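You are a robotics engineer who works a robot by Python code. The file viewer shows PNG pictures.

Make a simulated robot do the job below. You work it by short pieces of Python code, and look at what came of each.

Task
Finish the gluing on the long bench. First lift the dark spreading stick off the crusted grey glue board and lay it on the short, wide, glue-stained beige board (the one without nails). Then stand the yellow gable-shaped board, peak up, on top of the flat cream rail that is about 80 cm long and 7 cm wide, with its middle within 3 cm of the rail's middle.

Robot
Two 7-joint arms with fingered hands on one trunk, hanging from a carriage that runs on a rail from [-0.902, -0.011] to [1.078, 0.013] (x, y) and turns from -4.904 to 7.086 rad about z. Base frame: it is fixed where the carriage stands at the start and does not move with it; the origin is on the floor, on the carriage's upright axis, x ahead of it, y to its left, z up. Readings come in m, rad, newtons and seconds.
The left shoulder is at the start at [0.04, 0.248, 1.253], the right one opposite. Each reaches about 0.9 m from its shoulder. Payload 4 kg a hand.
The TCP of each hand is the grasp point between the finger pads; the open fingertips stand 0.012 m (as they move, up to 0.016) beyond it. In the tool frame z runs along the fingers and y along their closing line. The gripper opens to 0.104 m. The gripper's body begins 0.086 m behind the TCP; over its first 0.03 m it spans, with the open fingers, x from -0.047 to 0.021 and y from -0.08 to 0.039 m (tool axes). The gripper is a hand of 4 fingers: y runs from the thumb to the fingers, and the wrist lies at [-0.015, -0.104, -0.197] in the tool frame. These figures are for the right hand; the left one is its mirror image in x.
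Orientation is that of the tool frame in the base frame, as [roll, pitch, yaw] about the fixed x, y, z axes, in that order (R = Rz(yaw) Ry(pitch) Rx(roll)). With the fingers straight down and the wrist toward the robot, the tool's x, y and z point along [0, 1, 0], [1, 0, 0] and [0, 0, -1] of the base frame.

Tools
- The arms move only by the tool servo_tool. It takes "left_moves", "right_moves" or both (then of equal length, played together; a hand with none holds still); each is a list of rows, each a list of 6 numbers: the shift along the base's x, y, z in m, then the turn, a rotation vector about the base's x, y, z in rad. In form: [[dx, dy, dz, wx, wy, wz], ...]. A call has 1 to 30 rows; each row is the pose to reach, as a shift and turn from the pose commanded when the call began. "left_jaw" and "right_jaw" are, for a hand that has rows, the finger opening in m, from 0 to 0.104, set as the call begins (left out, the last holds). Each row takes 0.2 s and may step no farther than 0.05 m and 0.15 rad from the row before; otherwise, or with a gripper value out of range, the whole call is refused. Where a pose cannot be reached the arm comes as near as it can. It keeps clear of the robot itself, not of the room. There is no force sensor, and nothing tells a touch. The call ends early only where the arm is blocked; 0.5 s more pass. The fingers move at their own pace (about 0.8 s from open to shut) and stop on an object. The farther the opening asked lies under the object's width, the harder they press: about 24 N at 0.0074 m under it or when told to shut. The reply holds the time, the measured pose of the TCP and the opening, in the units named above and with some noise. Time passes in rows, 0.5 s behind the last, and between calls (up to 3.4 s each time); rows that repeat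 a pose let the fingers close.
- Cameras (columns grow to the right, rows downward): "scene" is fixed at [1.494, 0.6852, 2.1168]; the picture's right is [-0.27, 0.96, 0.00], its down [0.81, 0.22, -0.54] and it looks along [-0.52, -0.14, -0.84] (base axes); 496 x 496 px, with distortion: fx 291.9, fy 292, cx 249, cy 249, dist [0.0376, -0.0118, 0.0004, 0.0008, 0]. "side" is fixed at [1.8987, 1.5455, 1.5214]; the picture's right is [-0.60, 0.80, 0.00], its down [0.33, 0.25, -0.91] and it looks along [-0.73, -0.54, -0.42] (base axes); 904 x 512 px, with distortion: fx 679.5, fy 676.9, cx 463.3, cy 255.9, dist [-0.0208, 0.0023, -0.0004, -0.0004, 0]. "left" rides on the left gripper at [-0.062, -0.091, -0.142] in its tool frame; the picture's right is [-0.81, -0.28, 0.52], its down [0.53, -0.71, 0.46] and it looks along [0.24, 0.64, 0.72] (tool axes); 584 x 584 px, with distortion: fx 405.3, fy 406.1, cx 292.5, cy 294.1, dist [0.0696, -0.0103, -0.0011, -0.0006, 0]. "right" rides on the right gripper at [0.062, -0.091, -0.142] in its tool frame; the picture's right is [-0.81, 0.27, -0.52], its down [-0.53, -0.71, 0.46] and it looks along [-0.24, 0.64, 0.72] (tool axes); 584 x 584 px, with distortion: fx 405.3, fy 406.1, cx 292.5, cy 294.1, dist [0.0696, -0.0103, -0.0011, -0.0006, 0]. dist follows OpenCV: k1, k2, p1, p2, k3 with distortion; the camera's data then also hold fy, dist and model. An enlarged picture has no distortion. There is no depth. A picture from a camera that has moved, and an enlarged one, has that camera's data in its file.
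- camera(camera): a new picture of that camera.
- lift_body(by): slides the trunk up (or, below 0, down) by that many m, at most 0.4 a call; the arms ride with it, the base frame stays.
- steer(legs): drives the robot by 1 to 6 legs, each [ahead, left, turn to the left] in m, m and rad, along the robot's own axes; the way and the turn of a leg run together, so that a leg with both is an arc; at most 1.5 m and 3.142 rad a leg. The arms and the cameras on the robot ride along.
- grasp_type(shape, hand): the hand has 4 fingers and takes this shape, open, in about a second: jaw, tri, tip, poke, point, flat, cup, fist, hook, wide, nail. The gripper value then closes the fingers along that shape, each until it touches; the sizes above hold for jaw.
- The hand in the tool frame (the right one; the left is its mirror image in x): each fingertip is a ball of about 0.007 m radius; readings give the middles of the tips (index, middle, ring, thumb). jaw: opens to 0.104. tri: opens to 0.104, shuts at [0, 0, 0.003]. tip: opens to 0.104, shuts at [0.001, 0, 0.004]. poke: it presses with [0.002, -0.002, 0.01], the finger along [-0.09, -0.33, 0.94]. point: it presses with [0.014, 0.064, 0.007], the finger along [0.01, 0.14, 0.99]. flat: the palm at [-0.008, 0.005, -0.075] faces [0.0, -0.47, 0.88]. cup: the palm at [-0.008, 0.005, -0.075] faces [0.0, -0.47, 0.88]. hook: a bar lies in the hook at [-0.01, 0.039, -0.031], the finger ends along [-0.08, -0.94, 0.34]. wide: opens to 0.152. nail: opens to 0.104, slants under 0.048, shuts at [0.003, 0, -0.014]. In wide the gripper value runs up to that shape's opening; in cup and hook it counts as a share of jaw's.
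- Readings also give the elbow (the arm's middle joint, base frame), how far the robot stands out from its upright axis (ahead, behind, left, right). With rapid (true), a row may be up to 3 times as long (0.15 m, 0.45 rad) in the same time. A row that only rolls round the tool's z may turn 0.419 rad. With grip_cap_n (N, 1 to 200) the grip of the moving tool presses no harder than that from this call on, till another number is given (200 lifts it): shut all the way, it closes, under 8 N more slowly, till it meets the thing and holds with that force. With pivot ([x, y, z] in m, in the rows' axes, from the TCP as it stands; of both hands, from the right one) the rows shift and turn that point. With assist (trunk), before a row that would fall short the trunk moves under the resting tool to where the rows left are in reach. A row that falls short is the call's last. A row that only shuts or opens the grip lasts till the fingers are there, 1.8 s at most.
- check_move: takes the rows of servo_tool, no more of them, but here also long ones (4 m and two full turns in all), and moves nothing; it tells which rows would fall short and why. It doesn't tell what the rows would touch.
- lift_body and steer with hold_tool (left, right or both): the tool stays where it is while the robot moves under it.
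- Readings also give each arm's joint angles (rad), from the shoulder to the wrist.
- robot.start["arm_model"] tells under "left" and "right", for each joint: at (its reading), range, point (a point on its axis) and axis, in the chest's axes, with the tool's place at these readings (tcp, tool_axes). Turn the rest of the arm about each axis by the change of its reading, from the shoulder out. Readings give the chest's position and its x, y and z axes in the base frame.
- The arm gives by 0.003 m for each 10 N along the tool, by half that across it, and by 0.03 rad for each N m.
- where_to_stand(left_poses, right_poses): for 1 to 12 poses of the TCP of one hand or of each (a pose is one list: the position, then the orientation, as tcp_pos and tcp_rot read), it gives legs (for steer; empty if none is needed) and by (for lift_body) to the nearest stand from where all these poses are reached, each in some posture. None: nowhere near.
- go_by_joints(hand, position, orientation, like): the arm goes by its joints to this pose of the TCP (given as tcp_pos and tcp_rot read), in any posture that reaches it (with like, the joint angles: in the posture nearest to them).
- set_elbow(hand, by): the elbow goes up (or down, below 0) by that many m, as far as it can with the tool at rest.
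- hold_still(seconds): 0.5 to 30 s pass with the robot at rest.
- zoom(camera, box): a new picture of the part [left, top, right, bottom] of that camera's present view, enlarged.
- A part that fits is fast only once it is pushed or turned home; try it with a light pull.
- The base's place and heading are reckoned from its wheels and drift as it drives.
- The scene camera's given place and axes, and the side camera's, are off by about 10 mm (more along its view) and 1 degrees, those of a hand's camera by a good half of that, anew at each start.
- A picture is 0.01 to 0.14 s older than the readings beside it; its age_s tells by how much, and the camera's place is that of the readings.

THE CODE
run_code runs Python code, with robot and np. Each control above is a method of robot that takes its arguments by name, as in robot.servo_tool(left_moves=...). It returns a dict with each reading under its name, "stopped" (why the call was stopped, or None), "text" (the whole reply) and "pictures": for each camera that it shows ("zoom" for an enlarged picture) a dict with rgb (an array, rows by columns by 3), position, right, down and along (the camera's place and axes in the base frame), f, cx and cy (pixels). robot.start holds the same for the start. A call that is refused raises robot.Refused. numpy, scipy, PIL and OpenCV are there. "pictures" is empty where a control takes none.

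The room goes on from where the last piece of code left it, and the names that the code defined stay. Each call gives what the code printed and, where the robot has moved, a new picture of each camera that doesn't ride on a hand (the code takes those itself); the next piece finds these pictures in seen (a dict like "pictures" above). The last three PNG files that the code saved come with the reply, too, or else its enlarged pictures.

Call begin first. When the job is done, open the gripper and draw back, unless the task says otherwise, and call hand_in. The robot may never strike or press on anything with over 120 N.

Request:
begin()

```text
The code runs in /workdir/runs/start0.
t: 0.0
left_tcp_pos: [0.3806, 0.5008, 1.0239]
left_tcp_rot: [3.141, 0.0, 1.571]
left_width: 0.1036
left_shape: jaw
left_fingertips: [[-0.006, 0.0581, 0.0026], [0.0116, 0.0594, 0.0039], [0.0282, 0.0597, -0.0003], [-0.0006, -0.0587, 0.0017]]
left_joint angles: [-0.449, 0.792, 0.812, 2.215, 1.065, -1.464, 0.019]
left_elbow: [-0.03, 0.4956, 1.0545]
right_tcp_pos: [0.6296, 0.0933, 1.1005]
right_tcp_rot: [3.141, -0.001, 1.57]
right_width: 0.1033
right_shape: jaw
right_fingertips: [[0.0062, 0.058, 0.0034], [-0.0108, 0.0596, 0.0037], [-0.0282, 0.0587, 0.0004], [0.0, -0.0586, 0.0022]]
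right_joint angles: [1.789, 0.04, -1.749, 1.234, -1.927, 1.262, -1.852]
right_elbow: [0.3594, -0.231, 1.3199]
trunk travel left (down, up): [-0.375, 0.388]
robot x, y, heading: [-0.0019, -0.0011, -0.003]
stands out: [0.705, 0.108, 0.583, 0.31]
chest position: [0.0, -0.0004, 1.2528]
chest axes: [[1.0, 0.0, 0.0], [0.0, 1.0, 0.0], [0.0, 0.0, 1.0]]
at 0 s; pictures: scene, side
```

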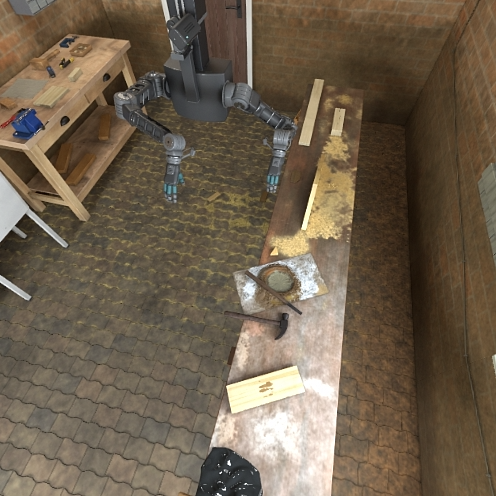

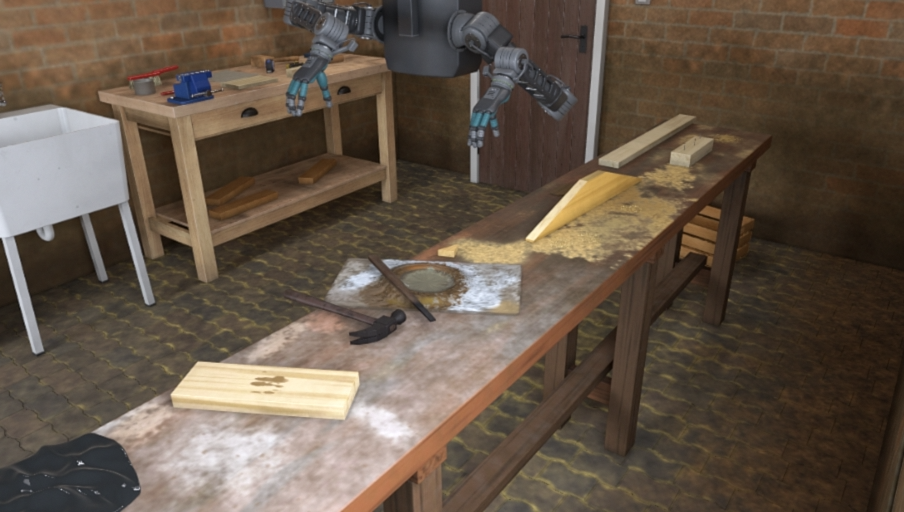

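```python
import numpy as np, cv2
from PIL import Image
print(robot.start.keys())
print(robot.start['arm_model'])
for k,v in robot.start['pictures'].items():
    print(k,{a:b for a,b in v.items() if a!='rgb'})
def save(p,name):
    Image.fromarray(p['rgb']).save(name)
r=robot.zoom(camera='side',box=[260,220,560,370]); z1=r['pictures']['zoom']; save(z1,'z1.png'); print({a:b for a,b in z1.items() if a!='rgb'}, z1['rgb'].shape)
r=robot.zoom(camera='side',box=[490,90,790,260]); z2=r['pictures']['zoom']; save(z2,'z2.png')
r=robot.zoom(camera='scene',box=[200,230,350,420]); z3=r['pictures']['zoom']; save(z3,'z3.png')
```

```text
dict_keys(['stopped', 'text', 't', 'left_tcp_pos', 'left_tcp_rot', 'left_width', 'left_shape', 'left_fingertips', 'left_joint angles', 'left_elbow', 'right_tcp_pos', 'right_tcp_rot', 'right_width', 'right_shape', 'right_fingertips', 'right_joint angles', 'right_elbow', 'trunk travel left (down, up)', 'robot x, y, heading', 'stands out', 'chest position', 'chest axes', 'pictures', 'arm_model'])
{'left': {'at': [-0.4489, 0.79203, 0.81158, 2.21552, 1.06448, -1.46416, 0.02007], 'range': [[-1.15192, 2.96706], [-0.40143, 2.56563], [-2.56563, 2.56563], [0.03491, 2.51327], [-2.86234, 2.86234], [-2.00713, 2.00713], [-3.00197, 3.00197]], 'point': [[0.04, 0.1765, 0.0], [0.04, 0.2483, 0.0], [0.0103, 0.3176, -0.0616], [-0.0329, 0.4949, -0.2002], [0.0717, 0.5195, -0.1549], [0.2767, 0.5146, -0.0322], [0.3099, 0.5146, -0.0761]], 'axis': [[0.0, -1.0, 0.0], [0.901, 0.0, -0.4339], [0.3048, -0.7118, 0.6328], [0.441, -0.4835, -0.7562], [-0.8579, 0.0205, -0.5134], [-0.0168, -0.9998, -0.0119], [-0.6019, 0.0006, 0.7986]], 'slides': [False, False, False, False, False, False, False], 'tcp': [0.3812, 0.4995, -0.2294], 'tool_axes': [[0.0008, 1.0, -0.0002], [1.0, -0.0008, 0.0001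], [0.0001, -0.0002, -1.0]]}, 'right': {'at': [1.78984, 0.03962, -1.74812, 1.2343, -1.92702, 1.26257, -1.85214], 'range': [[-1.15192, 2.96706], [-0.40143, 2.56563], [-2.56563, 2.56563], [0.03491, 2.51327], [-2.86234, 2.86234], [-2.00713, 2.00713], [-3.00197, 3.00197]], 'point': [[0.04, -0.1765, 0.0], [0.04, -0.2483, 0.0], [0.1349, -0.2521, 0.0211], [0.3588, -0.2308, 0.0654], [0.4307, -0.139, 0.064], [0.5249, 0.0798, 0.0442], [0.558, 0.0798, 0.0003]], 'axis': [[0.0, -1.0, 0.0], [0.2172, 0.0, -0.9761], [0.9754, -0.0395, 0.217], [-0.207, 0.1763, 0.9623], [0.394, 0.9153, -0.083], [-0.7671, 0.2778, -0.5783], [0.6019, -0.0001, -0.7985]], 'slides': [False, False, False, False, False, False, False], 'tcp': [0.6294, 0.0948, -0.153], 'tool_axes': [[0.0002, 1.0, 0.0001], [1.0, -0.0002, 0.0002], [0.0002, 0.0001, -1.0]]}}
scene {'position': array([1.494 , 0.6852, 2.1168]), 'right': array([-0.2668,  0.9638,  0.    ]), 'down': array([ 0.8109,  0.2245, -0.5404]), 'along': array([-0.5208, -0.1442, -0.8414]), 'f': 291.9, 'cx': 249.0, 'cy': 249.0, 'fy': 292.0, 'dist': array([ 0.0376, -0.0118,  0.0004,  0.0008,  0.    ]), 'model': 'radial', 'age_s': 0.105}
right {'position': array([0.5378, 0.1574, 1.2414]), 'right': array([ 0.2753, -0.8108,  0.5166]), 'down': array([-0.7137, -0.5324, -0.4551]), 'along': array([ 0.644 , -0.2434, -0.7252]), 'f': 405.3, 'cx': 292.5, 'cy': 294.1, 'fy': 406.1, 'dist': array([ 0.0696, -0.0103, -0.0011, -0.0006,  0.    ]), 'model': 'radial', 'age_s': 0.129}
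left {'position': array([0.2904, 0.4373, 1.1665]), 'right': array([-0.2758, -0.8101, -0.5174]), 'down': array([-0.713 ,  0.5335, -0.4551]), 'along': array([ 0.6446,  0.2434, -0.7246]), 'f': 405.3, 'cx': 292.5, 'cy': 294.1, 'fy': 406.1, 'dist': array([ 0.0696, -0.0103, -0.0011, -0.0006,  0.    ]), 'model': 'radial', 'age_s': 0.107}
side {'position': array([1.8987, 1.5455, 1.5214]), 'right': array([-0.599 ,  0.8008,  0.    ]), 'down': array([ 0.3344,  0.2501, -0.9086]), 'along': array([-0.7276, -0.5443, -0.4176]), 'f': 679.5, 'cx': 463.3, 'cy': 255.9, 'fy': 676.9, 'dist': array([-0.0208,  0.0023, -0.0004, -0.0004,  0.    ]), 'model': 'radial', 'age_s': 0.099}
{'position': array([1.8987, 1.5455, 1.5214]), 'right': array([-0.599 ,  0.8008,  0.    ]), 'down': array([ 0.3344,  0.2501, -0.9086]), 'along': array([-0.7276, -0.5443, -0.4176]), 'f': 2043.9, 'cx': 612.7, 'cy': 137.9, 'age_s': 0.099} (513, 904, 3)
at 0 s; pictures: z1.png, z2.png, z3.png
```

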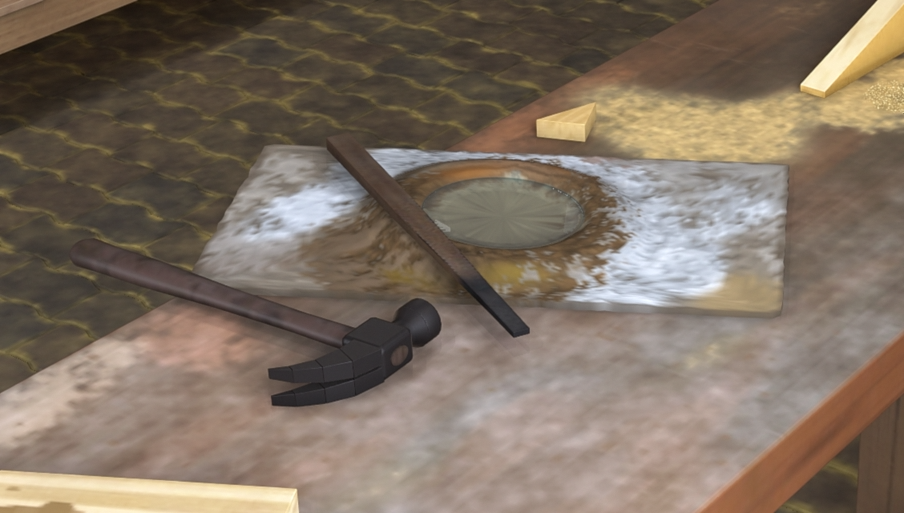

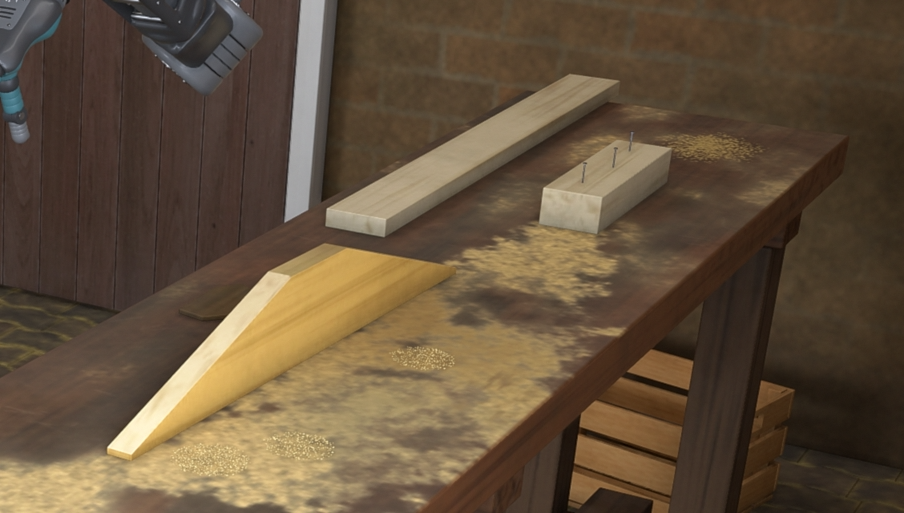

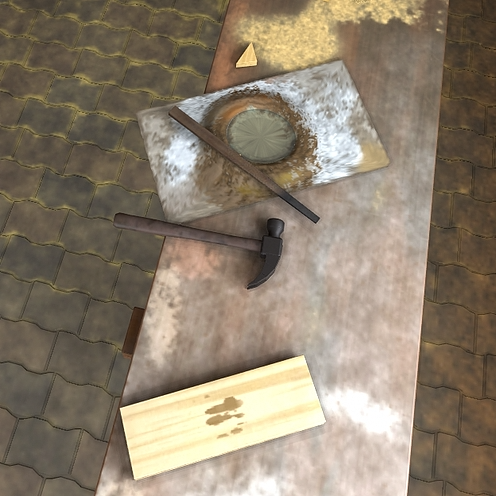

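```python
r=robot.zoom(camera='scene',box=[260,70,380,190]); z4=r['pictures']['zoom']; save(z4,'z4.png')
r=robot.zoom(camera='scene',box=[255,160,355,260]); z5=r['pictures']['zoom']; save(z5,'z5.png')
r=robot.zoom(camera='side',box=[140,320,400,460]); z6=r['pictures']['zoom']; save(z6,'z6.png')
```

```text
at 0 s; pictures: z4.png, z5.png, z6.png
```

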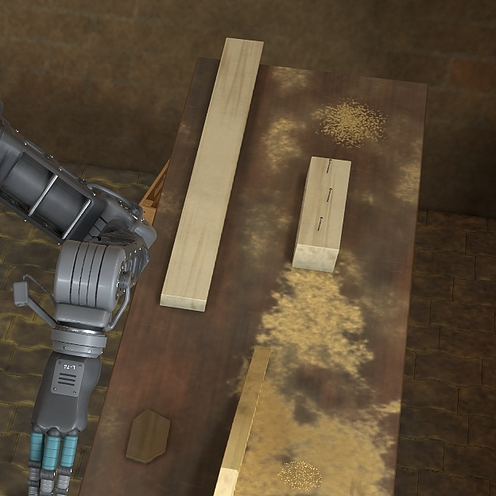

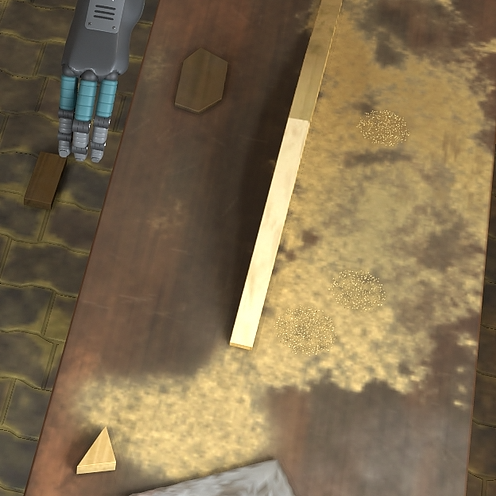

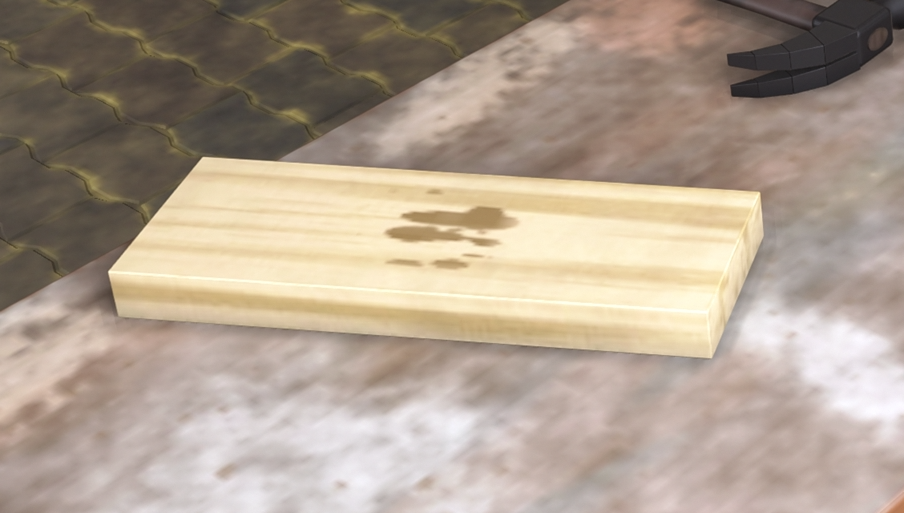

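```python
def ray(p,u,v):
    fy=p.get('fy',p['f'])
    if 'dist' in p and p['dist'] is not None:
        K=np.array([[p['f'],0,p['cx']],[0,fy,p['cy']],[0,0,1.]])
        x,y=cv2.undistortPoints(np.array([[[u,v]]],float),K,np.array(p['dist'],float))[0,0]
    else:
        x=(u-p['cx'])/p['f']; y=(v-p['cy'])/fy
    d=np.array(p['along'])+x*np.array(p['right'])+y*np.array(p['down'])
    return np.array(p['position'],float),d/np.linalg.norm(d)
def tri(*obs):
    A=np.zeros((3,3));b=np.zeros(3);rs=[]
    for p,u,v in obs:
        o,d=ray(p,u,v);M=np.eye(3)-np.outer(d,d);A+=M;b+=M@o;rs.append((o,M))
    X=np.linalg.solve(A,b)
    return X,[float(np.linalg.norm(M@(X-o))) for o,M in rs]
def onz(p,u,v,z):
    o,d=ray(p,u,v);return o+d*(z-o[2])/d[2]
def proj(p,X):
    X=np.atleast_2d(np.array(X,float))-np.array(p['position'])
    c=np.stack([X@np.array(p['right']),X@np.array(p['down']),X@np.array(p['along'])],1)
    K=np.array([[p['f'],0,p['cx']],[0,p.get('fy',p['f']),p['cy']],[0,0,1.]])
    d=np.array(p['dist'],float) if 'dist' in p else np.zeros(5)
    return cv2.projectPoints(c,np.zeros(3),np.zeros(3),K,d)[0][:,0]
np.set_printoptions(precision=4,suppress=True)
def T(n,*o):
    X,e=tri(*o);print(n,X,np.round(e,4));return X
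T('stick handle end',(z1,338,139),(z3,172,109))
T('stick tip',(z1,521,332),(z3,317,220))
T('glue b c1',(z1,266,146),(z3,136,111))
T('glue b c2',(z1,789,166),(z3,342,60))
T('glue b c3',(z1,781,312),(z3,389,164))
T('beige 1',(z6,203,157),(z3,120,408))
T('beige 2',(z6,760,192),(z3,303,355))
T('beige 3',(z6,709,310),(z3,326,421))
T('beige 4',(z6,108,271),(z3,134,478))
T('rail near l',(z2,327,210),(z4,161,295))
T('rail near r',(z2,386,219),(z4,206,299))
T('rail near r bot',(z2,385,236),(z4,204,311))
T('rail far l',(z2,571,74),(z4,226,38))
T('rail far r',(z2,619,81),(z4,264,41))
T('gable near tip l',(z2,108,448),(z5,230,342))
T('gable near tip r',(z2,131,453),(z5,252,345))
T('gable top near l',(z2,270,271),(z5,289,118))
T('gable top near r',(z2,291,276),(z5,309,121))
T('gable far tip r',(z2,456,267),(z4,270,349))
T('wedge',(z1,597,103),(z5,106,426))
T('hammer end',(z1,75,252),(z3,115,219))
```

```text
stick handle end [0.8392 0.4847 0.8407] [0.005 0.005]
stick tip [0.9772 0.7848 0.8317] [0.0049 0.0049]
glue b c1 [0.8523 0.4164 0.8208] [0.0061 0.0061]
glue b c2 [0.6313 0.7769 0.8204] [0.0032 0.0032]
glue b c3 [0.8287 0.8953 0.8165] [0.0032 0.0032]
beige 1 [1.3551 0.5479 0.8377] [0.0064 0.0064]
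beige 2 [1.2044 0.8017 0.8375] [0.0053 0.0053]
beige 3 [1.2885 0.8521 0.838 ] [0.0057 0.0057]
beige 4 [1.4387 0.5959 0.8359] [0.0069 0.0069]
rail near l [-0.2022  0.5611  0.847 ] [0.001 0.001]
rail near r [-0.209   0.6323  0.8481] [0.0019 0.0019]
rail near r bot [-0.2057  0.6338  0.8285] [0.001 0.001]
rail far l [-1.0001  0.5469  0.8554] [0.0021 0.0021]
rail far r [-1.002   0.6185  0.8565] [0.0006 0.0006]
gable near tip l [0.4955 0.7032 0.8251] [0.0033 0.0033]
gable near tip r [0.4949 0.7268 0.8266] [0.0039 0.0039]
gable top near l [0.2328 0.7126 0.9182] [0.0014 0.0014]
gable top near r [0.2319 0.7348 0.9178] [0.0021 0.0021]
gable far tip r [-0.1368  0.749   0.8323] [0.0012 0.0012]
wedge [0.646  0.5959 0.833 ] [0.0036 0.0036]
hammer end [1.0694 0.4442 0.8243] [0.0081 0.0081]
at 0 s; pictures: none, as the robot has not moved
```

```python
r=robot.camera(camera='left'); L0=r['pictures']['left']; save(L0,'l0.png')
r=robot.camera(camera='right'); R0=r['pictures']['right']; save(R0,'r0.png')
print(r['text'])
```

```text
taken
at 0 s; pictures: l0.png, r0.png
```

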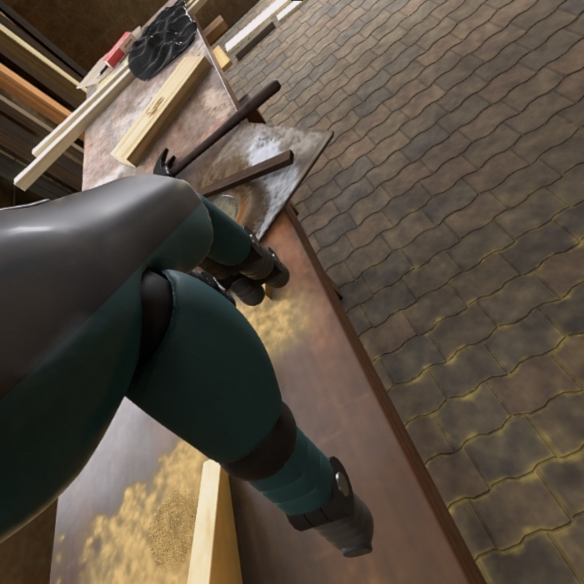

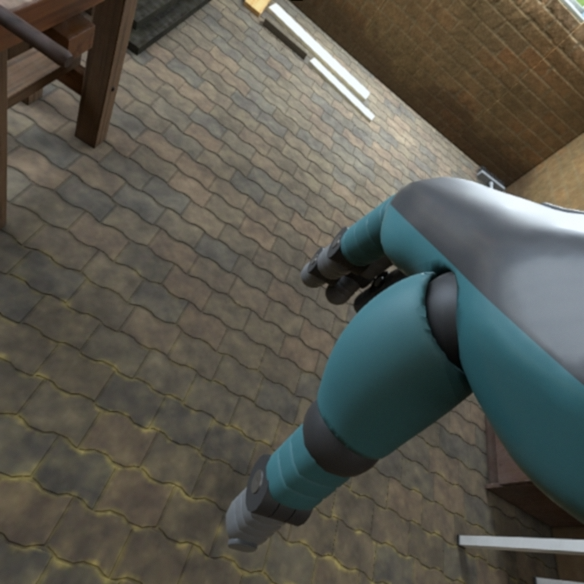

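```python
from scipy.spatial.transform import Rotation as Rot
def P(x,y,z,psi): return [x,y,z,np.pi,0,np.radians(psi)+np.pi/2]
r=robot.where_to_stand(left_poses=[P(.908,.635,.83,-24.7),P(.908,.635,1.0,-24.7),P(1.32,.70,.84,30.7),P(1.32,.70,1.0,30.7)]);print(r['text'])
r=robot.where_to_stand(right_poses=[P(.908,.635,.83,155),P(.908,.635,1.0,155),P(1.32,.70,.84,210.7),P(1.32,.70,1.0,210.7)]);print(r['text'])
r=robot.where_to_stand(right_poses=[P(.908,.635,.83,-24.7),P(.908,.635,1.0,-24.7),P(1.32,.70,.84,30.7),P(1.32,.70,1.0,30.7)]);print(r['text'])
```

```text
legs: [[0.8882, 0.0106, 0.0]]
by: 0.0
legs: None
by: None
legs: None
by: None
at 0 s; pictures: scene, side
```

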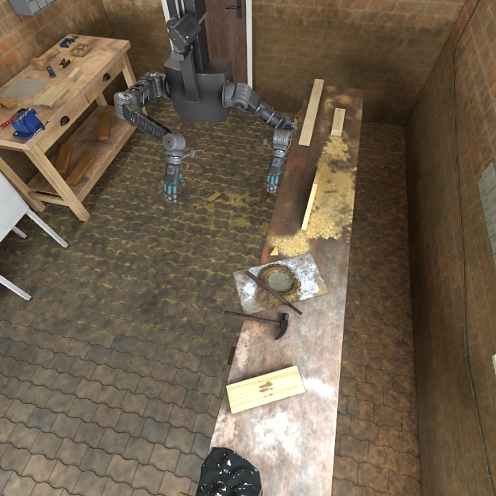

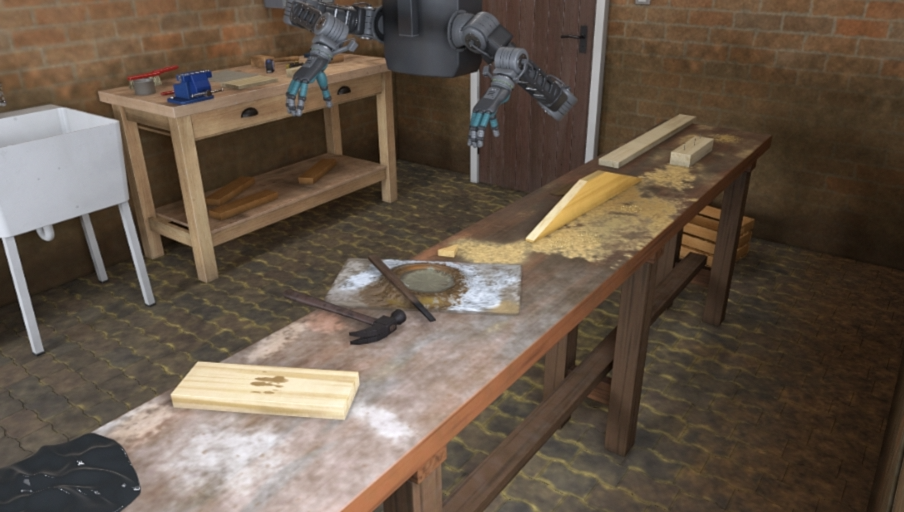

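```python
r=robot.lift_body(by=0.06)
r=robot.steer(legs=[[0.89,0.0106,0.0]]); print(r['text'])
```

```text
t: 6.5
left_tcp_pos: [1.2943, 0.5115, 1.0833]
left_tcp_rot: [3.141, 0.0, 1.573]
left_width: 0.1036
left_shape: jaw
left_fingertips: [[-0.006, 0.0581, 0.0026], [0.0116, 0.0594, 0.0039], [0.0282, 0.0597, -0.0003], [-0.0006, -0.0587, 0.0017]]
left_joint angles: [-0.447, 0.791, 0.81, 2.215, 1.063, -1.464, 0.019]
left_elbow: [0.8842, 0.5063, 1.1098]
right_tcp_pos: [1.545, 0.1079, 1.161]
right_tcp_rot: [3.141, -0.001, 1.573]
right_width: 0.1033
right_shape: jaw
right_fingertips: [[0.0062, 0.058, 0.0034], [-0.0108, 0.0596, 0.0037], [-0.0282, 0.0587, 0.0004], [0.0, -0.0586, 0.0022]]
right_joint angles: [1.791, 0.038, -1.749, 1.234, -1.927, 1.262, -1.852]
right_elbow: [1.2735, -0.2201, 1.3783]
trunk travel left (down, up): [-0.435, 0.328]
robot x, y, heading: [0.9198, 0.0137, 0.005]
stands out: [0.706, 0.108, 0.583, 0.31]
chest position: [0.9167, 0.0115, 1.3133]
chest axes: [[1.0, 0.0031, 0.0], [-0.0031, 1.0, 0.0002], [0.0, -0.0002, 1.0]]
at 6 s; pictures: scene, side
```

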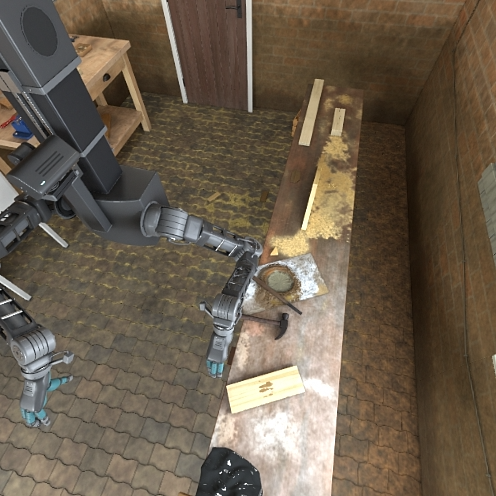

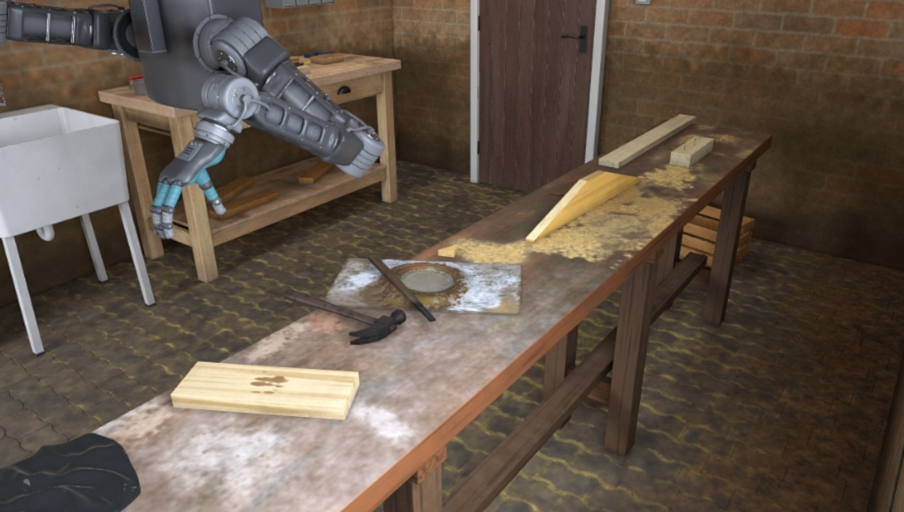

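```python
S={'r':r}
def upd(r):
    if 'left_tcp_pos' in r: S['r']=r
    return r
def pose(h='left'):
    r=S['r'];return np.array(r[h+'_tcp_pos']),Rot.from_euler('xyz',r[h+'_tcp_rot'])
def Rpsi(psi): return Rot.from_euler('xyz',[np.pi,0,np.radians(psi)+np.pi/2])
def mkrows(h,pos,R=None,step=0.025,astep=0.09,hold=0):
    p0,R0=pose(h)
    d=np.array(pos,float)-p0
    w=np.zeros(3) if R is None else (R*R0.inv()).as_rotvec()
    n=int(max(1,np.ceil(np.linalg.norm(d)/step),np.ceil(np.linalg.norm(w)/astep)))
    n=min(n,30-hold)
    rows=[list(np.r_[d,w]*(i+1)/n) for i in range(n)]
    return rows+[rows[-1]]*hold
def show(h='left'):
    r=S['r'];print('t',r['t'],'stopped',r['stopped'],'tcp',r[h+'_tcp_pos'],r[h+'_tcp_rot'],'w',r[h+'_width'],'elbow',r[h+'_elbow'],'q',r[h+'_joint angles'],'chest z',r['chest position'][2])
def mv(pos,R=None,h='left',jaw=None,step=0.025,astep=0.09,hold=0,**kw):
    a={h+'_moves':mkrows(h,pos,R,step,astep,hold)}
    if jaw is not None:a[h+'_jaw']=jaw
    r=upd(robot.servo_tool(**a,**kw));show(h);return r
def chk(pos,R=None,h='left'):
    r=robot.check_move(**{h+'_moves':mkrows(h,pos,R)});print(r['text'])
def cam(c,name=None):
    p=robot.camera(camera=c)['pictures'][c]
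    p['tcp']=pose(c) if c in('left','right') else None
    if name:save(p,name)
    return p
def zm(c,box,name=None):
    p=robot.zoom(camera=c,box=box)['pictures']['zoom']
    p['tcp']=pose(c) if c in('left','right') else None
    if name:save(p,name)
    return p
r=upd(robot.set_elbow(hand='left',by=0.15));print(r['text'])
L1=cam('left','l1.png')
chk([0.908,0.635,1.05],Rpsi(-24.7))
```

```text
t: 8.2
left_tcp_pos: [1.2947, 0.511, 1.0831]
left_tcp_rot: [3.141, 0.0, 1.573]
left_width: 0.1036
left_shape: jaw
left_fingertips: [[-0.006, 0.0581, 0.0026], [0.0116, 0.0594, 0.0039], [0.0282, 0.0597, -0.0003], [-0.0006, -0.0587, 0.0017]]
left_joint angles: [-1.115, 1.068, 1.15, 2.215, 1.271, -1.052, 0.201]
left_elbow: [0.8405, 0.558, 1.2466]
right_tcp_pos: [1.5453, 0.1075, 1.1607]
right_tcp_rot: [3.141, -0.001, 1.573]
right_width: 0.1033
right_shape: jaw
right_fingertips: [[0.0062, 0.058, 0.0034], [-0.0108, 0.0596, 0.0037], [-0.0282, 0.0587, 0.0004], [0.0, -0.0586, 0.0022]]
right_joint angles: [1.787, 0.04, -1.751, 1.234, -1.929, 1.26, -1.85]
right_elbow: [1.2728, -0.2163, 1.3804]
trunk travel left (down, up): [-0.435, 0.328]
robot x, y, heading: [0.9201, 0.0137, 0.005]
stands out: [0.706, 0.134, 0.613, 0.31]
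chest position: [0.9143, 0.0099, 1.3144]
chest axes: [[1.0, 0.0031, 0.0], [-0.0031, 1.0, -0.0001], [0.0, 0.0001, 1.0]]
every row is in reach
left fingertips at the last pose, as now bent (base frame): [[0.958, 0.606, 1.047], [0.966, 0.621, 1.046], [0.974, 0.636, 1.05], [0.854, 0.66, 1.048]]
at 8 s; pictures: scene, side, l1.png
```

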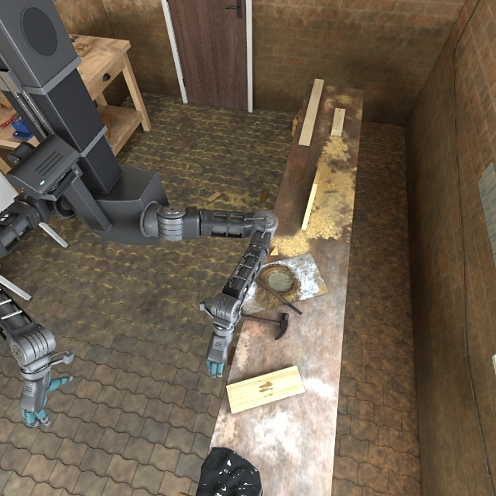

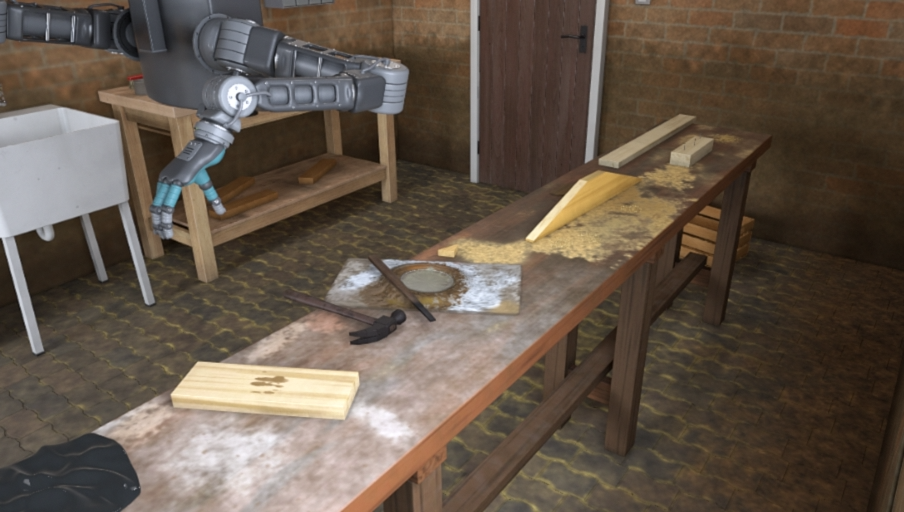

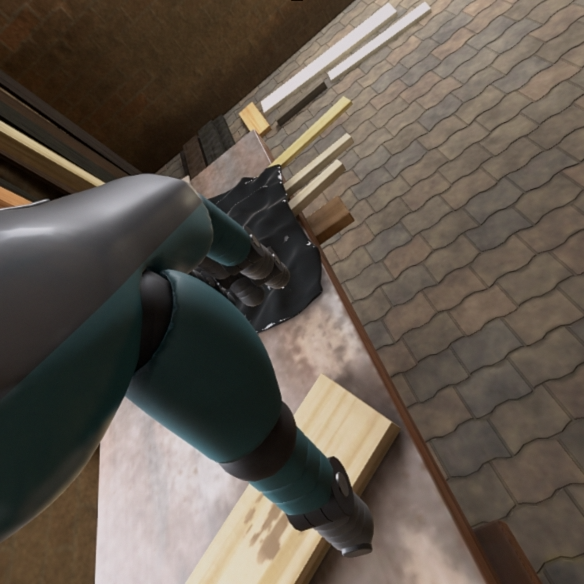

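```python
mv([1.27,0.76,1.08],Rpsi(20)); LA=cam('left','la.png')
mv([1.14,0.78,1.05],Rpsi(0)); LB=cam('left','lb.png')
mv([0.95,0.76,1.05],Rpsi(-25)); LC=cam('left','lc.png')
```

```text
t 10.8 stopped None tcp [1.2688, 0.7597, 1.0794] [3.139, 0.005, 1.92] w 0.1036 elbow [0.8732, 0.5534, 1.2069] q [-0.754, 1.065, 1.079, 1.555, 1.281, -1.166, -0.131] chest z 1.3129
t 12.4 stopped None tcp [1.1403, 0.7799, 1.0503] [-3.141, -0.005, 1.57] w 0.1036 elbow [0.8227, 0.5274, 1.1781] q [-0.817, 0.86, 1.288, 1.454, 1.52, -1.365, -0.817] chest z 1.3133
t 14.4 stopped None tcp [0.9525, 0.7605, 1.0511] [-3.138, -0.003, 1.133] w 0.1036 elbow [0.7712, 0.4886, 1.1745] q [-0.923, 0.681, 1.574, 1.333, 1.635, -1.827, -1.473] chest z 1.3134
at 14 s; pictures: scene, side, la.png, lb.png, lc.png
```

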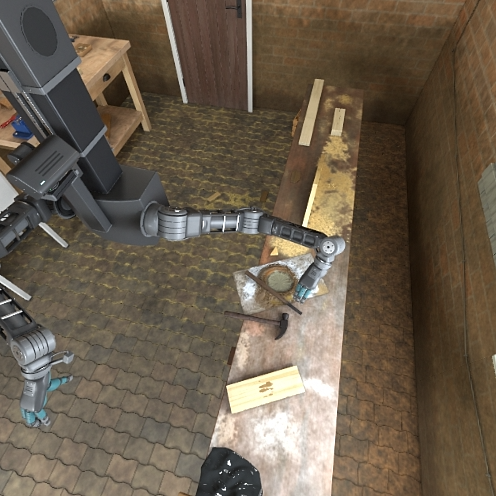

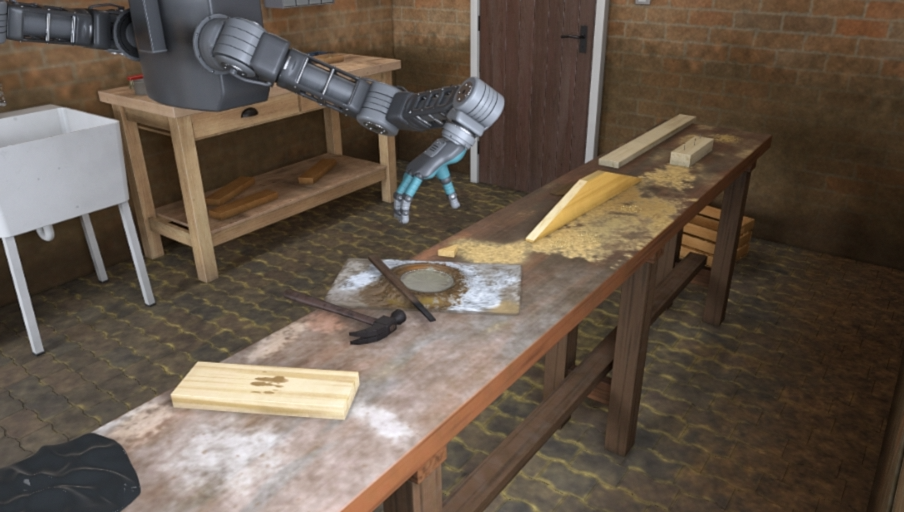

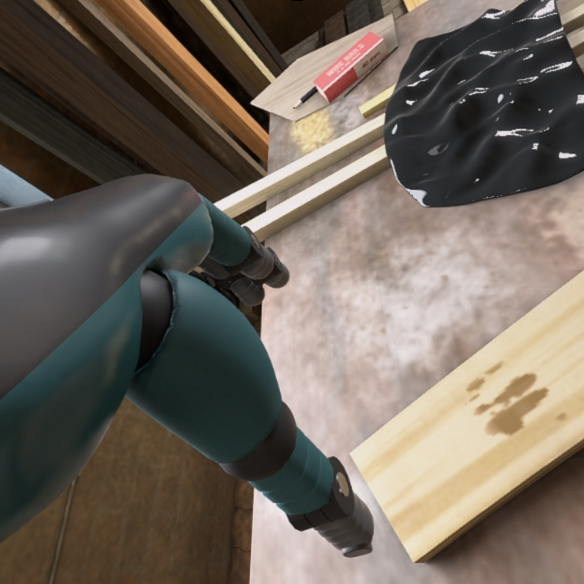

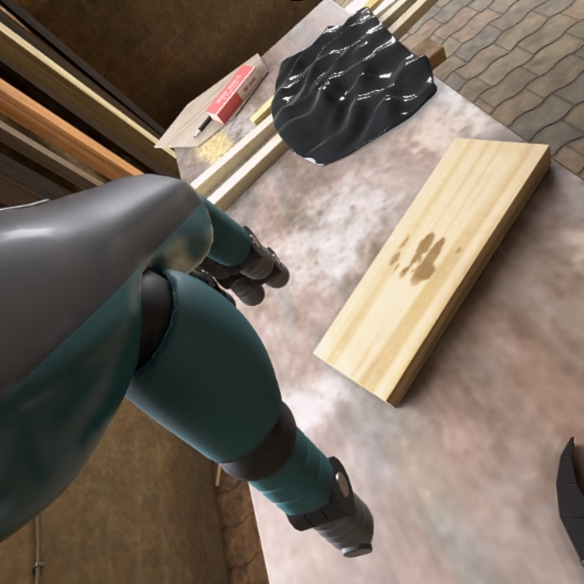

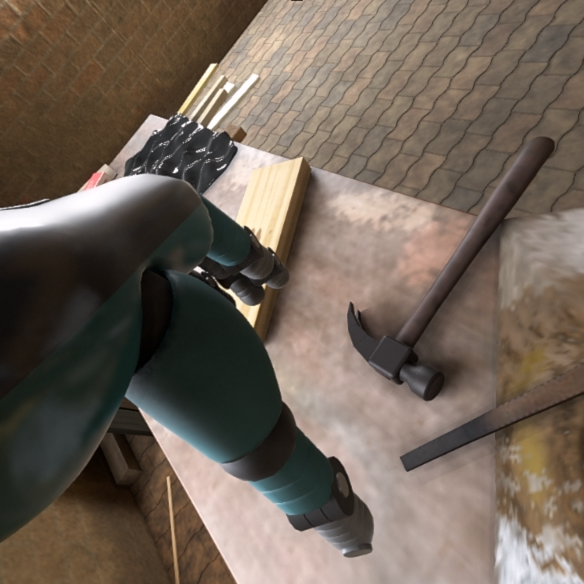

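```python
chk([0.82,0.72,1.03],Rpsi(5))
mv([0.82,0.72,1.03],Rpsi(5)); LD=cam('left','ld.png')
chk([0.86,0.66,0.98],Rpsi(-15))
mv([0.86,0.66,0.98],Rpsi(-15)); LE=cam('left','le.png')
```

```text
every row is in reach
left fingertips at the last pose, as now bent (base frame): [[0.877, 0.72, 1.027], [0.876, 0.737, 1.025], [0.876, 0.754, 1.029], [0.76, 0.715, 1.027]]
t 16.0 stopped None tcp [0.8198, 0.7218, 1.0291] [-3.141, 0.0, 1.662] w 0.1036 elbow [0.7028, 0.3846, 1.1415] q [-0.953, 0.304, 1.749, 1.518, 1.576, -1.691, -1.246] chest z 1.3128
every row is in reach
left fingertips at the last pose, as now bent (base frame): [[0.913, 0.638, 0.977], [0.918, 0.654, 0.976], [0.924, 0.67, 0.98], [0.802, 0.674, 0.978]]
t 17.2 stopped None tcp [0.8562, 0.658, 0.9796] [-3.14, -0.001, 1.303] w 0.1036 elbow [0.7104, 0.3554, 1.1228] q [-0.904, 0.209, 1.602, 1.663, 1.585, -1.766, -1.482] chest z 1.3128
at 17 s; pictures: scene, side, ld.png, le.png
```

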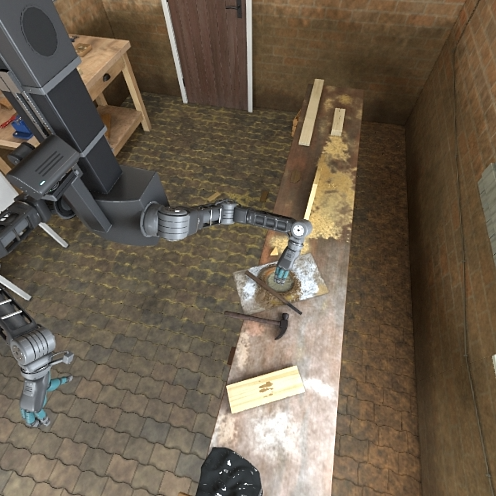

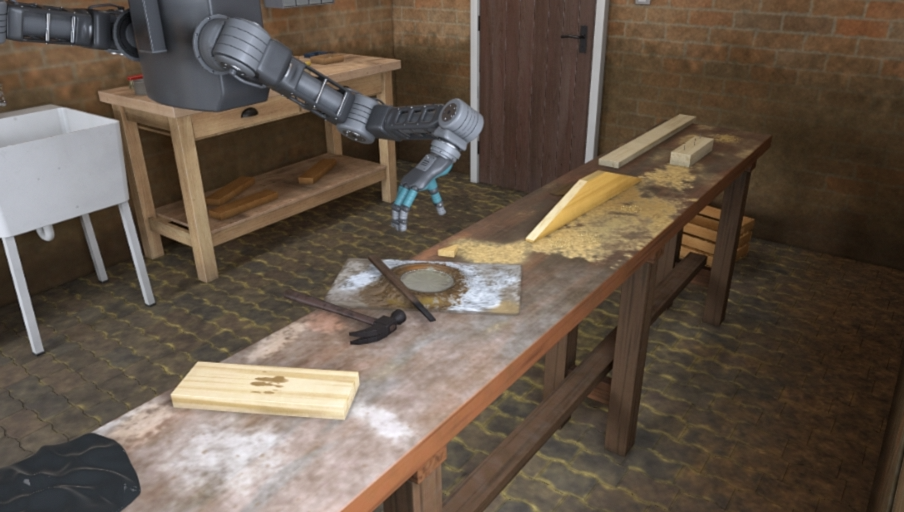

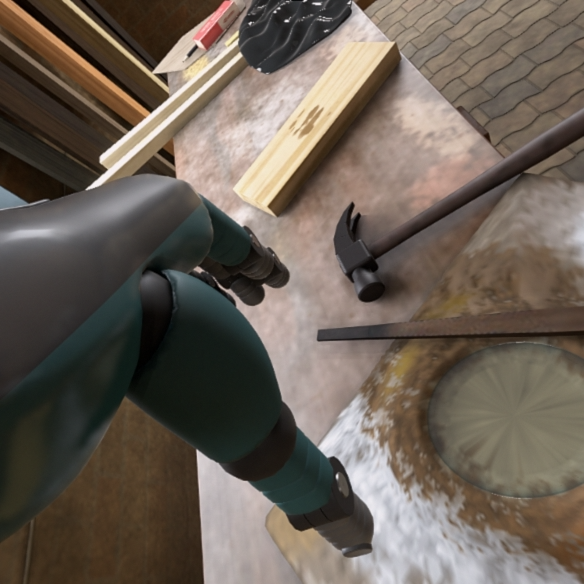

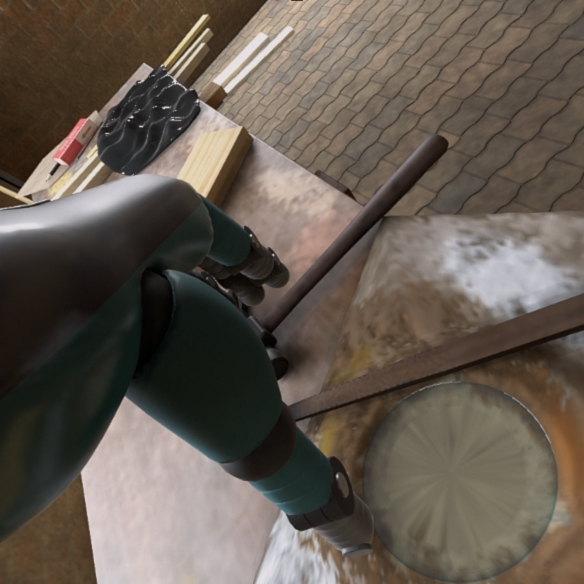

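```python
chk([0.80,0.62,1.0],Rpsi(-5))
mv([0.80,0.62,1.0],Rpsi(-5)); LF=cam('left','lf.png')
chk([0.88,0.56,0.97],Rpsi(-15))
mv([0.88,0.56,0.97],Rpsi(-15)); LG=cam('left','lg.png')
```

```text
every row is in reach
left fingertips at the last pose, as now bent (base frame): [[0.86, 0.61, 0.998], [0.862, 0.627, 0.997], [0.864, 0.644, 1.001], [0.744, 0.626, 0.999]]
t 18.3 stopped None tcp [0.8008, 0.6219, 1.0018] [3.138, 0.004, 1.486] w 0.1036 elbow [0.6911, 0.2976, 1.1271] q [-0.941, 0.035, 1.723, 1.763, 1.63, -1.772, -1.407] chest z 1.3128
every row is in reach
left fingertips at the last pose, as now bent (base frame): [[0.936, 0.538, 0.966], [0.941, 0.554, 0.965], [0.947, 0.571, 0.969], [0.825, 0.574, 0.967]]
t 19.8 stopped None tcp [0.8806, 0.5591, 0.9684] [-3.136, -0.001, 1.311] w 0.1036 elbow [0.7143, 0.2635, 1.0954] q [-0.834, -0.084, 1.581, 2.037, 1.529, -1.766, -1.398] chest z 1.3126
at 20 s; pictures: scene, side, lf.png, lg.png
```

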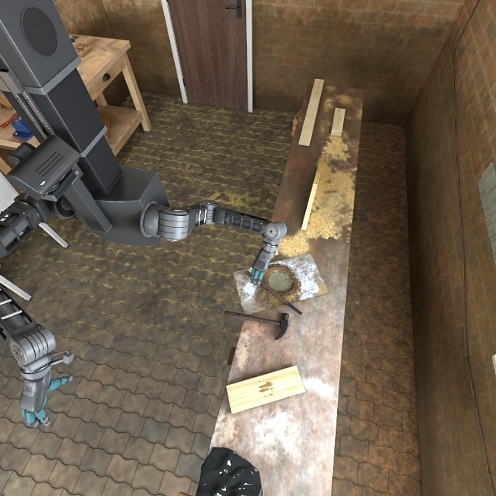

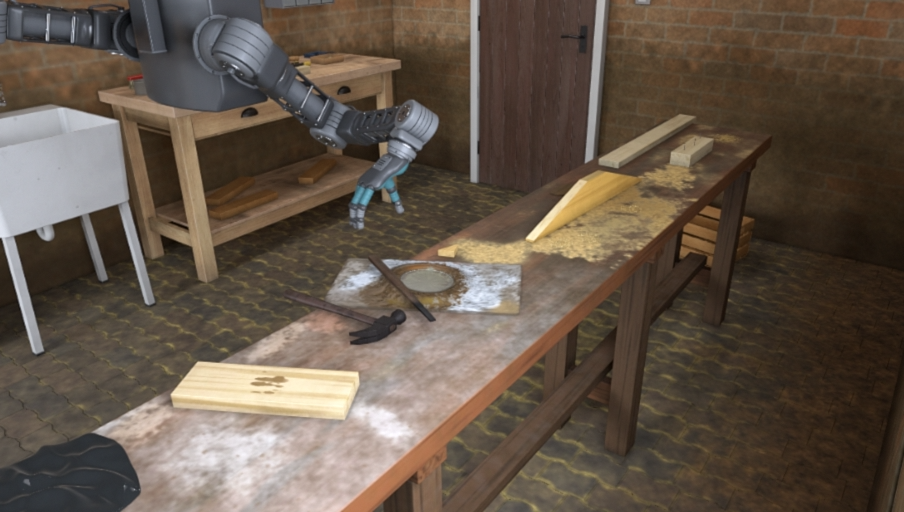

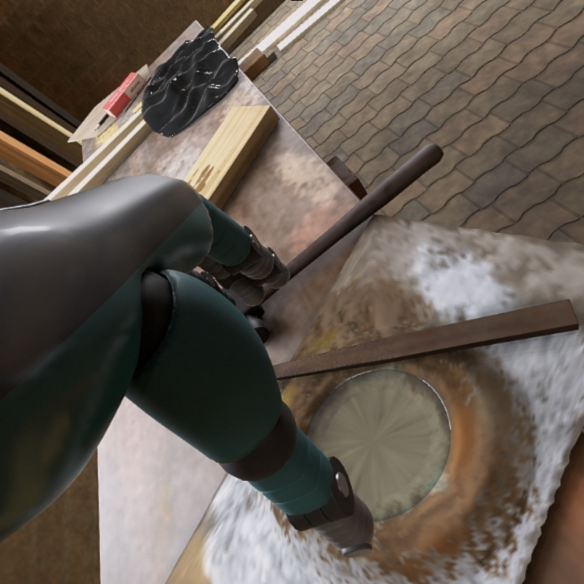

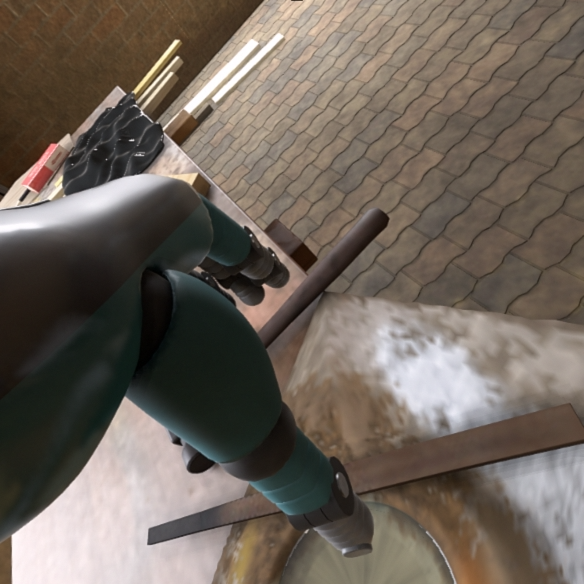

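```python
from PIL import ImageDraw
def montage(items,name,half=16,sc=8,cols=4,gam=0.7):
    W=2*half*sc
    rows=(len(items)+cols-1)//cols
    M=Image.new('RGB',(cols*(W+4),rows*(W+4)))
    for i,(lab,p,u,v) in enumerate(items):
        a=(255*(p['rgb']/255.)**gam).astype(np.uint8)
        A=np.array([[sc,0,W/2-u*sc],[0,sc,W/2-v*sc]],float)
        c=Image.fromarray(cv2.warpAffine(a,A,(W,W),flags=cv2.INTER_CUBIC))
        d=ImageDraw.Draw(c)
        for s in(-1,1):
            d.line([W/2+s*4,W/2,W/2+s*14,W/2],fill=(0,255,0));d.line([W/2,W/2+s*4,W/2,W/2+s*14],fill=(0,255,0))
        d.text((3,3),f'{lab} {u:.1f},{v:.1f}',fill=(255,0,0))
        M.paste(c,((i%cols)*(W+4),(i//cols)*(W+4)))
    M.save(name)
items=[('LC tipA',LC,400,457),('LD tipA',LD,318,330),('LG tipA',LG,148,529),('LF hA',LF,569,299),('LG hA',LG,571,403),('LF hB',LF,578,324),
('LA b3',LA,350,454),('LA b2',LA,414,563),('LB b3',LB,313,353),('LB b2',LB,391,404),('LB b4',LB,455,139),('LB b1',LB,549,145),
('LD b3',LD,233,189),('LD b2',LD,272,213),('LD b4',LD,347,42),('LD b1',LD,394,42),('L1 b4',L1,323,375),('L1 b1',L1,395,423),('LC b1',LC,302,157),('LF b1',LF,271,106)]
montage(items,'m.png',cols=5,half=14,sc=8)
```

```text
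at 20 s; pictures: m.png
```

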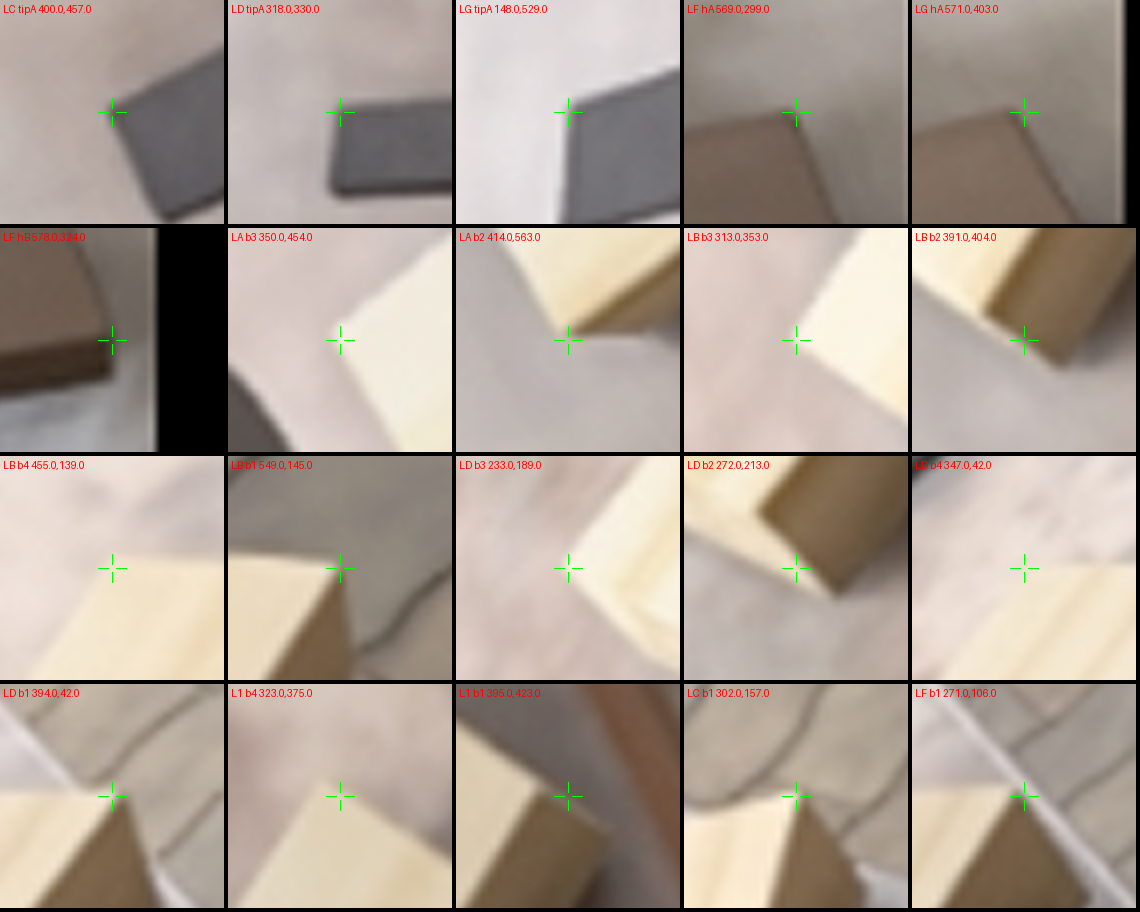

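```python
from scipy.optimize import least_squares
obs={'tipA':[(LC,399.6,456.5),(LD,317.8,329),(LG,148,528)],
'tipB':[(LC,406.3,470.5),(LD,317,339),(LG,147.3,544)],
'hA':[(LF,568.3,298.8),(LG,569.8,402.8)],
'b3':[(LA,349,453.3),(LB,312.7,353),(LD,233,189)],
'b2':[(LA,413.5,562.5),(LB,386,400.7),(LD,267.3,206)],
'b2bot':[(LB,395.5,407.5),(LD,277,217)],
'b4':[(LB,454.5,137.2),(LD,347.3,41.5),(L1,321.5,373.2)],
'b1':[(LB,549,144.5),(LD,395.5,41.5),(L1,391.5,421.5),(LC,302.5,156.5),(LF,270.3,105)]}
def corr(p,m):
    # m: mount offset in the camera's own axes
    Rm=np.stack([p['right'],p['down'],p['along']],1)
    U,_,Vt=np.linalg.svd(Rm);Rm=U@Vt
    q=dict(p);q['position']=np.array(p['position'])+Rm@m[:3]
    R2=Rm@Rot.from_rotvec(m[3:6]).as_matrix()
    q['right'],q['down'],q['along']=R2.T
    return q
def bundle(obs,m0=None,sp=0.005,sa=0.01):
    names=list(obs);X0=np.array([tri(*obs[n])[0] for n in names])
    m0=np.zeros(6) if m0 is None else m0
    def f(x):
        m=x[:6];X=x[6:].reshape(-1,3);res=[(m[:3]-m0[:3])/sp,(m[3:]-m0[3:])/sa]
        for n,Xi in zip(names,X):
            for p,u,v in obs[n]:
                res.append((proj(corr(p,m),Xi)[0]-[u,v])/1.0)
        return np.concatenate(res)
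    s=least_squares(f,np.r_[m0,X0.ravel()],x_scale=0.01)
    C=np.linalg.inv(s.jac.T@s.jac);sd=np.sqrt(np.diag(C))
    print('mount',s.x[:6],'sd',sd[:6],'rms',np.sqrt(np.mean(s.fun[6:]**2)))
    X=s.x[6:].reshape(-1,3)
    for i,n in enumerate(names):print(n,X[i],'raw',X0[i],'sd',sd[6+3*i:9+3*i])
    return s.x[:6],dict(zip(names,X))
mL,PT=bundle(obs)
```

```text
mount [-0.0011 -0.0001  0.0006  0.0056  0.0074  0.0107] sd [0.0033 0.0029 0.0039 0.0033 0.004  0.0025] rms 0.579897120617473
tipA [0.9753 0.7769 0.8218] raw [0.9727 0.7786 0.8225] sd [0.0017 0.0019 0.0054]
tipB [0.9647 0.7818 0.8211] raw [0.9621 0.7833 0.8219] sd [0.0016 0.0019 0.0054]
hA [0.8311 0.4694 0.8271] raw [0.8311 0.4703 0.8297] sd [0.0018 0.0017 0.0063]
b3 [1.2881 0.843  0.8235] raw [1.2863 0.8465 0.8233] sd [0.0018 0.0017 0.0057]
b2 [1.2013 0.7933 0.8234] raw [1.1997 0.7954 0.8239] sd [0.0015 0.0016 0.0055]
b2bot [1.2003 0.7934 0.7991] raw [1.1986 0.7969 0.7999] sd [0.0022 0.0019 0.0061]
b4 [1.4348 0.5816 0.8258] raw [1.435  0.5873 0.8265] sd [0.0021 0.0018 0.0056]
b1 [1.3486 0.5318 0.8252] raw [1.3492 0.5373 0.8264] sd [0.0017 0.0017 0.0054]
at 20 s; pictures: none, as the robot has not moved
```

```python
def tipsW(h='left'):
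    p,R=pose(h);return p+R.apply(np.array(S['r'][h+'_fingertips']))
print(proj(corr(LG,mL),tipsW()))
print(onz(corr(LF,mL),578,323.5,0.827), onz(corr(LF,mL),578,329,0.827))
R1=Rpsi(-5)*Rot.from_euler('x',-30,degrees=True)
print(R1.as_matrix())
chk([0.80,0.64,0.96],R1)
R2=Rpsi(10)*Rot.from_euler('y',-30,degrees=True)
print(R2.as_matrix())
chk([0.86,0.62,0.98],R2)
```

```text
[[270.39   278.293 ]
 [245.2782 295.8237]
 [216.5773 308.5669]
 [343.5425 523.8319]]
[0.8132 0.4772 0.827 ] [0.8102 0.4799 0.827 ]
[[ 0.0872  0.8627  0.4981]
 [ 0.9962 -0.0755 -0.0436]
 [-0.      0.5    -0.866 ]]
every row is in reach
left fingertips at the last pose, as now bent (base frame): [[0.852, 0.629, 0.987], [0.855, 0.646, 0.987], [0.855, 0.663, 0.991], [0.751, 0.644, 0.929]]
[[-0.1504  0.9848  0.0868]
 [ 0.8529  0.1736 -0.4924]
 [-0.5     0.     -0.866 ]]
every row is in reach
left fingertips at the last pose, as now bent (base frame): [[0.919, 0.623, 0.981], [0.918, 0.638, 0.972], [0.916, 0.654, 0.967], [0.803, 0.608, 0.979]]
at 20 s; pictures: scene, side
```

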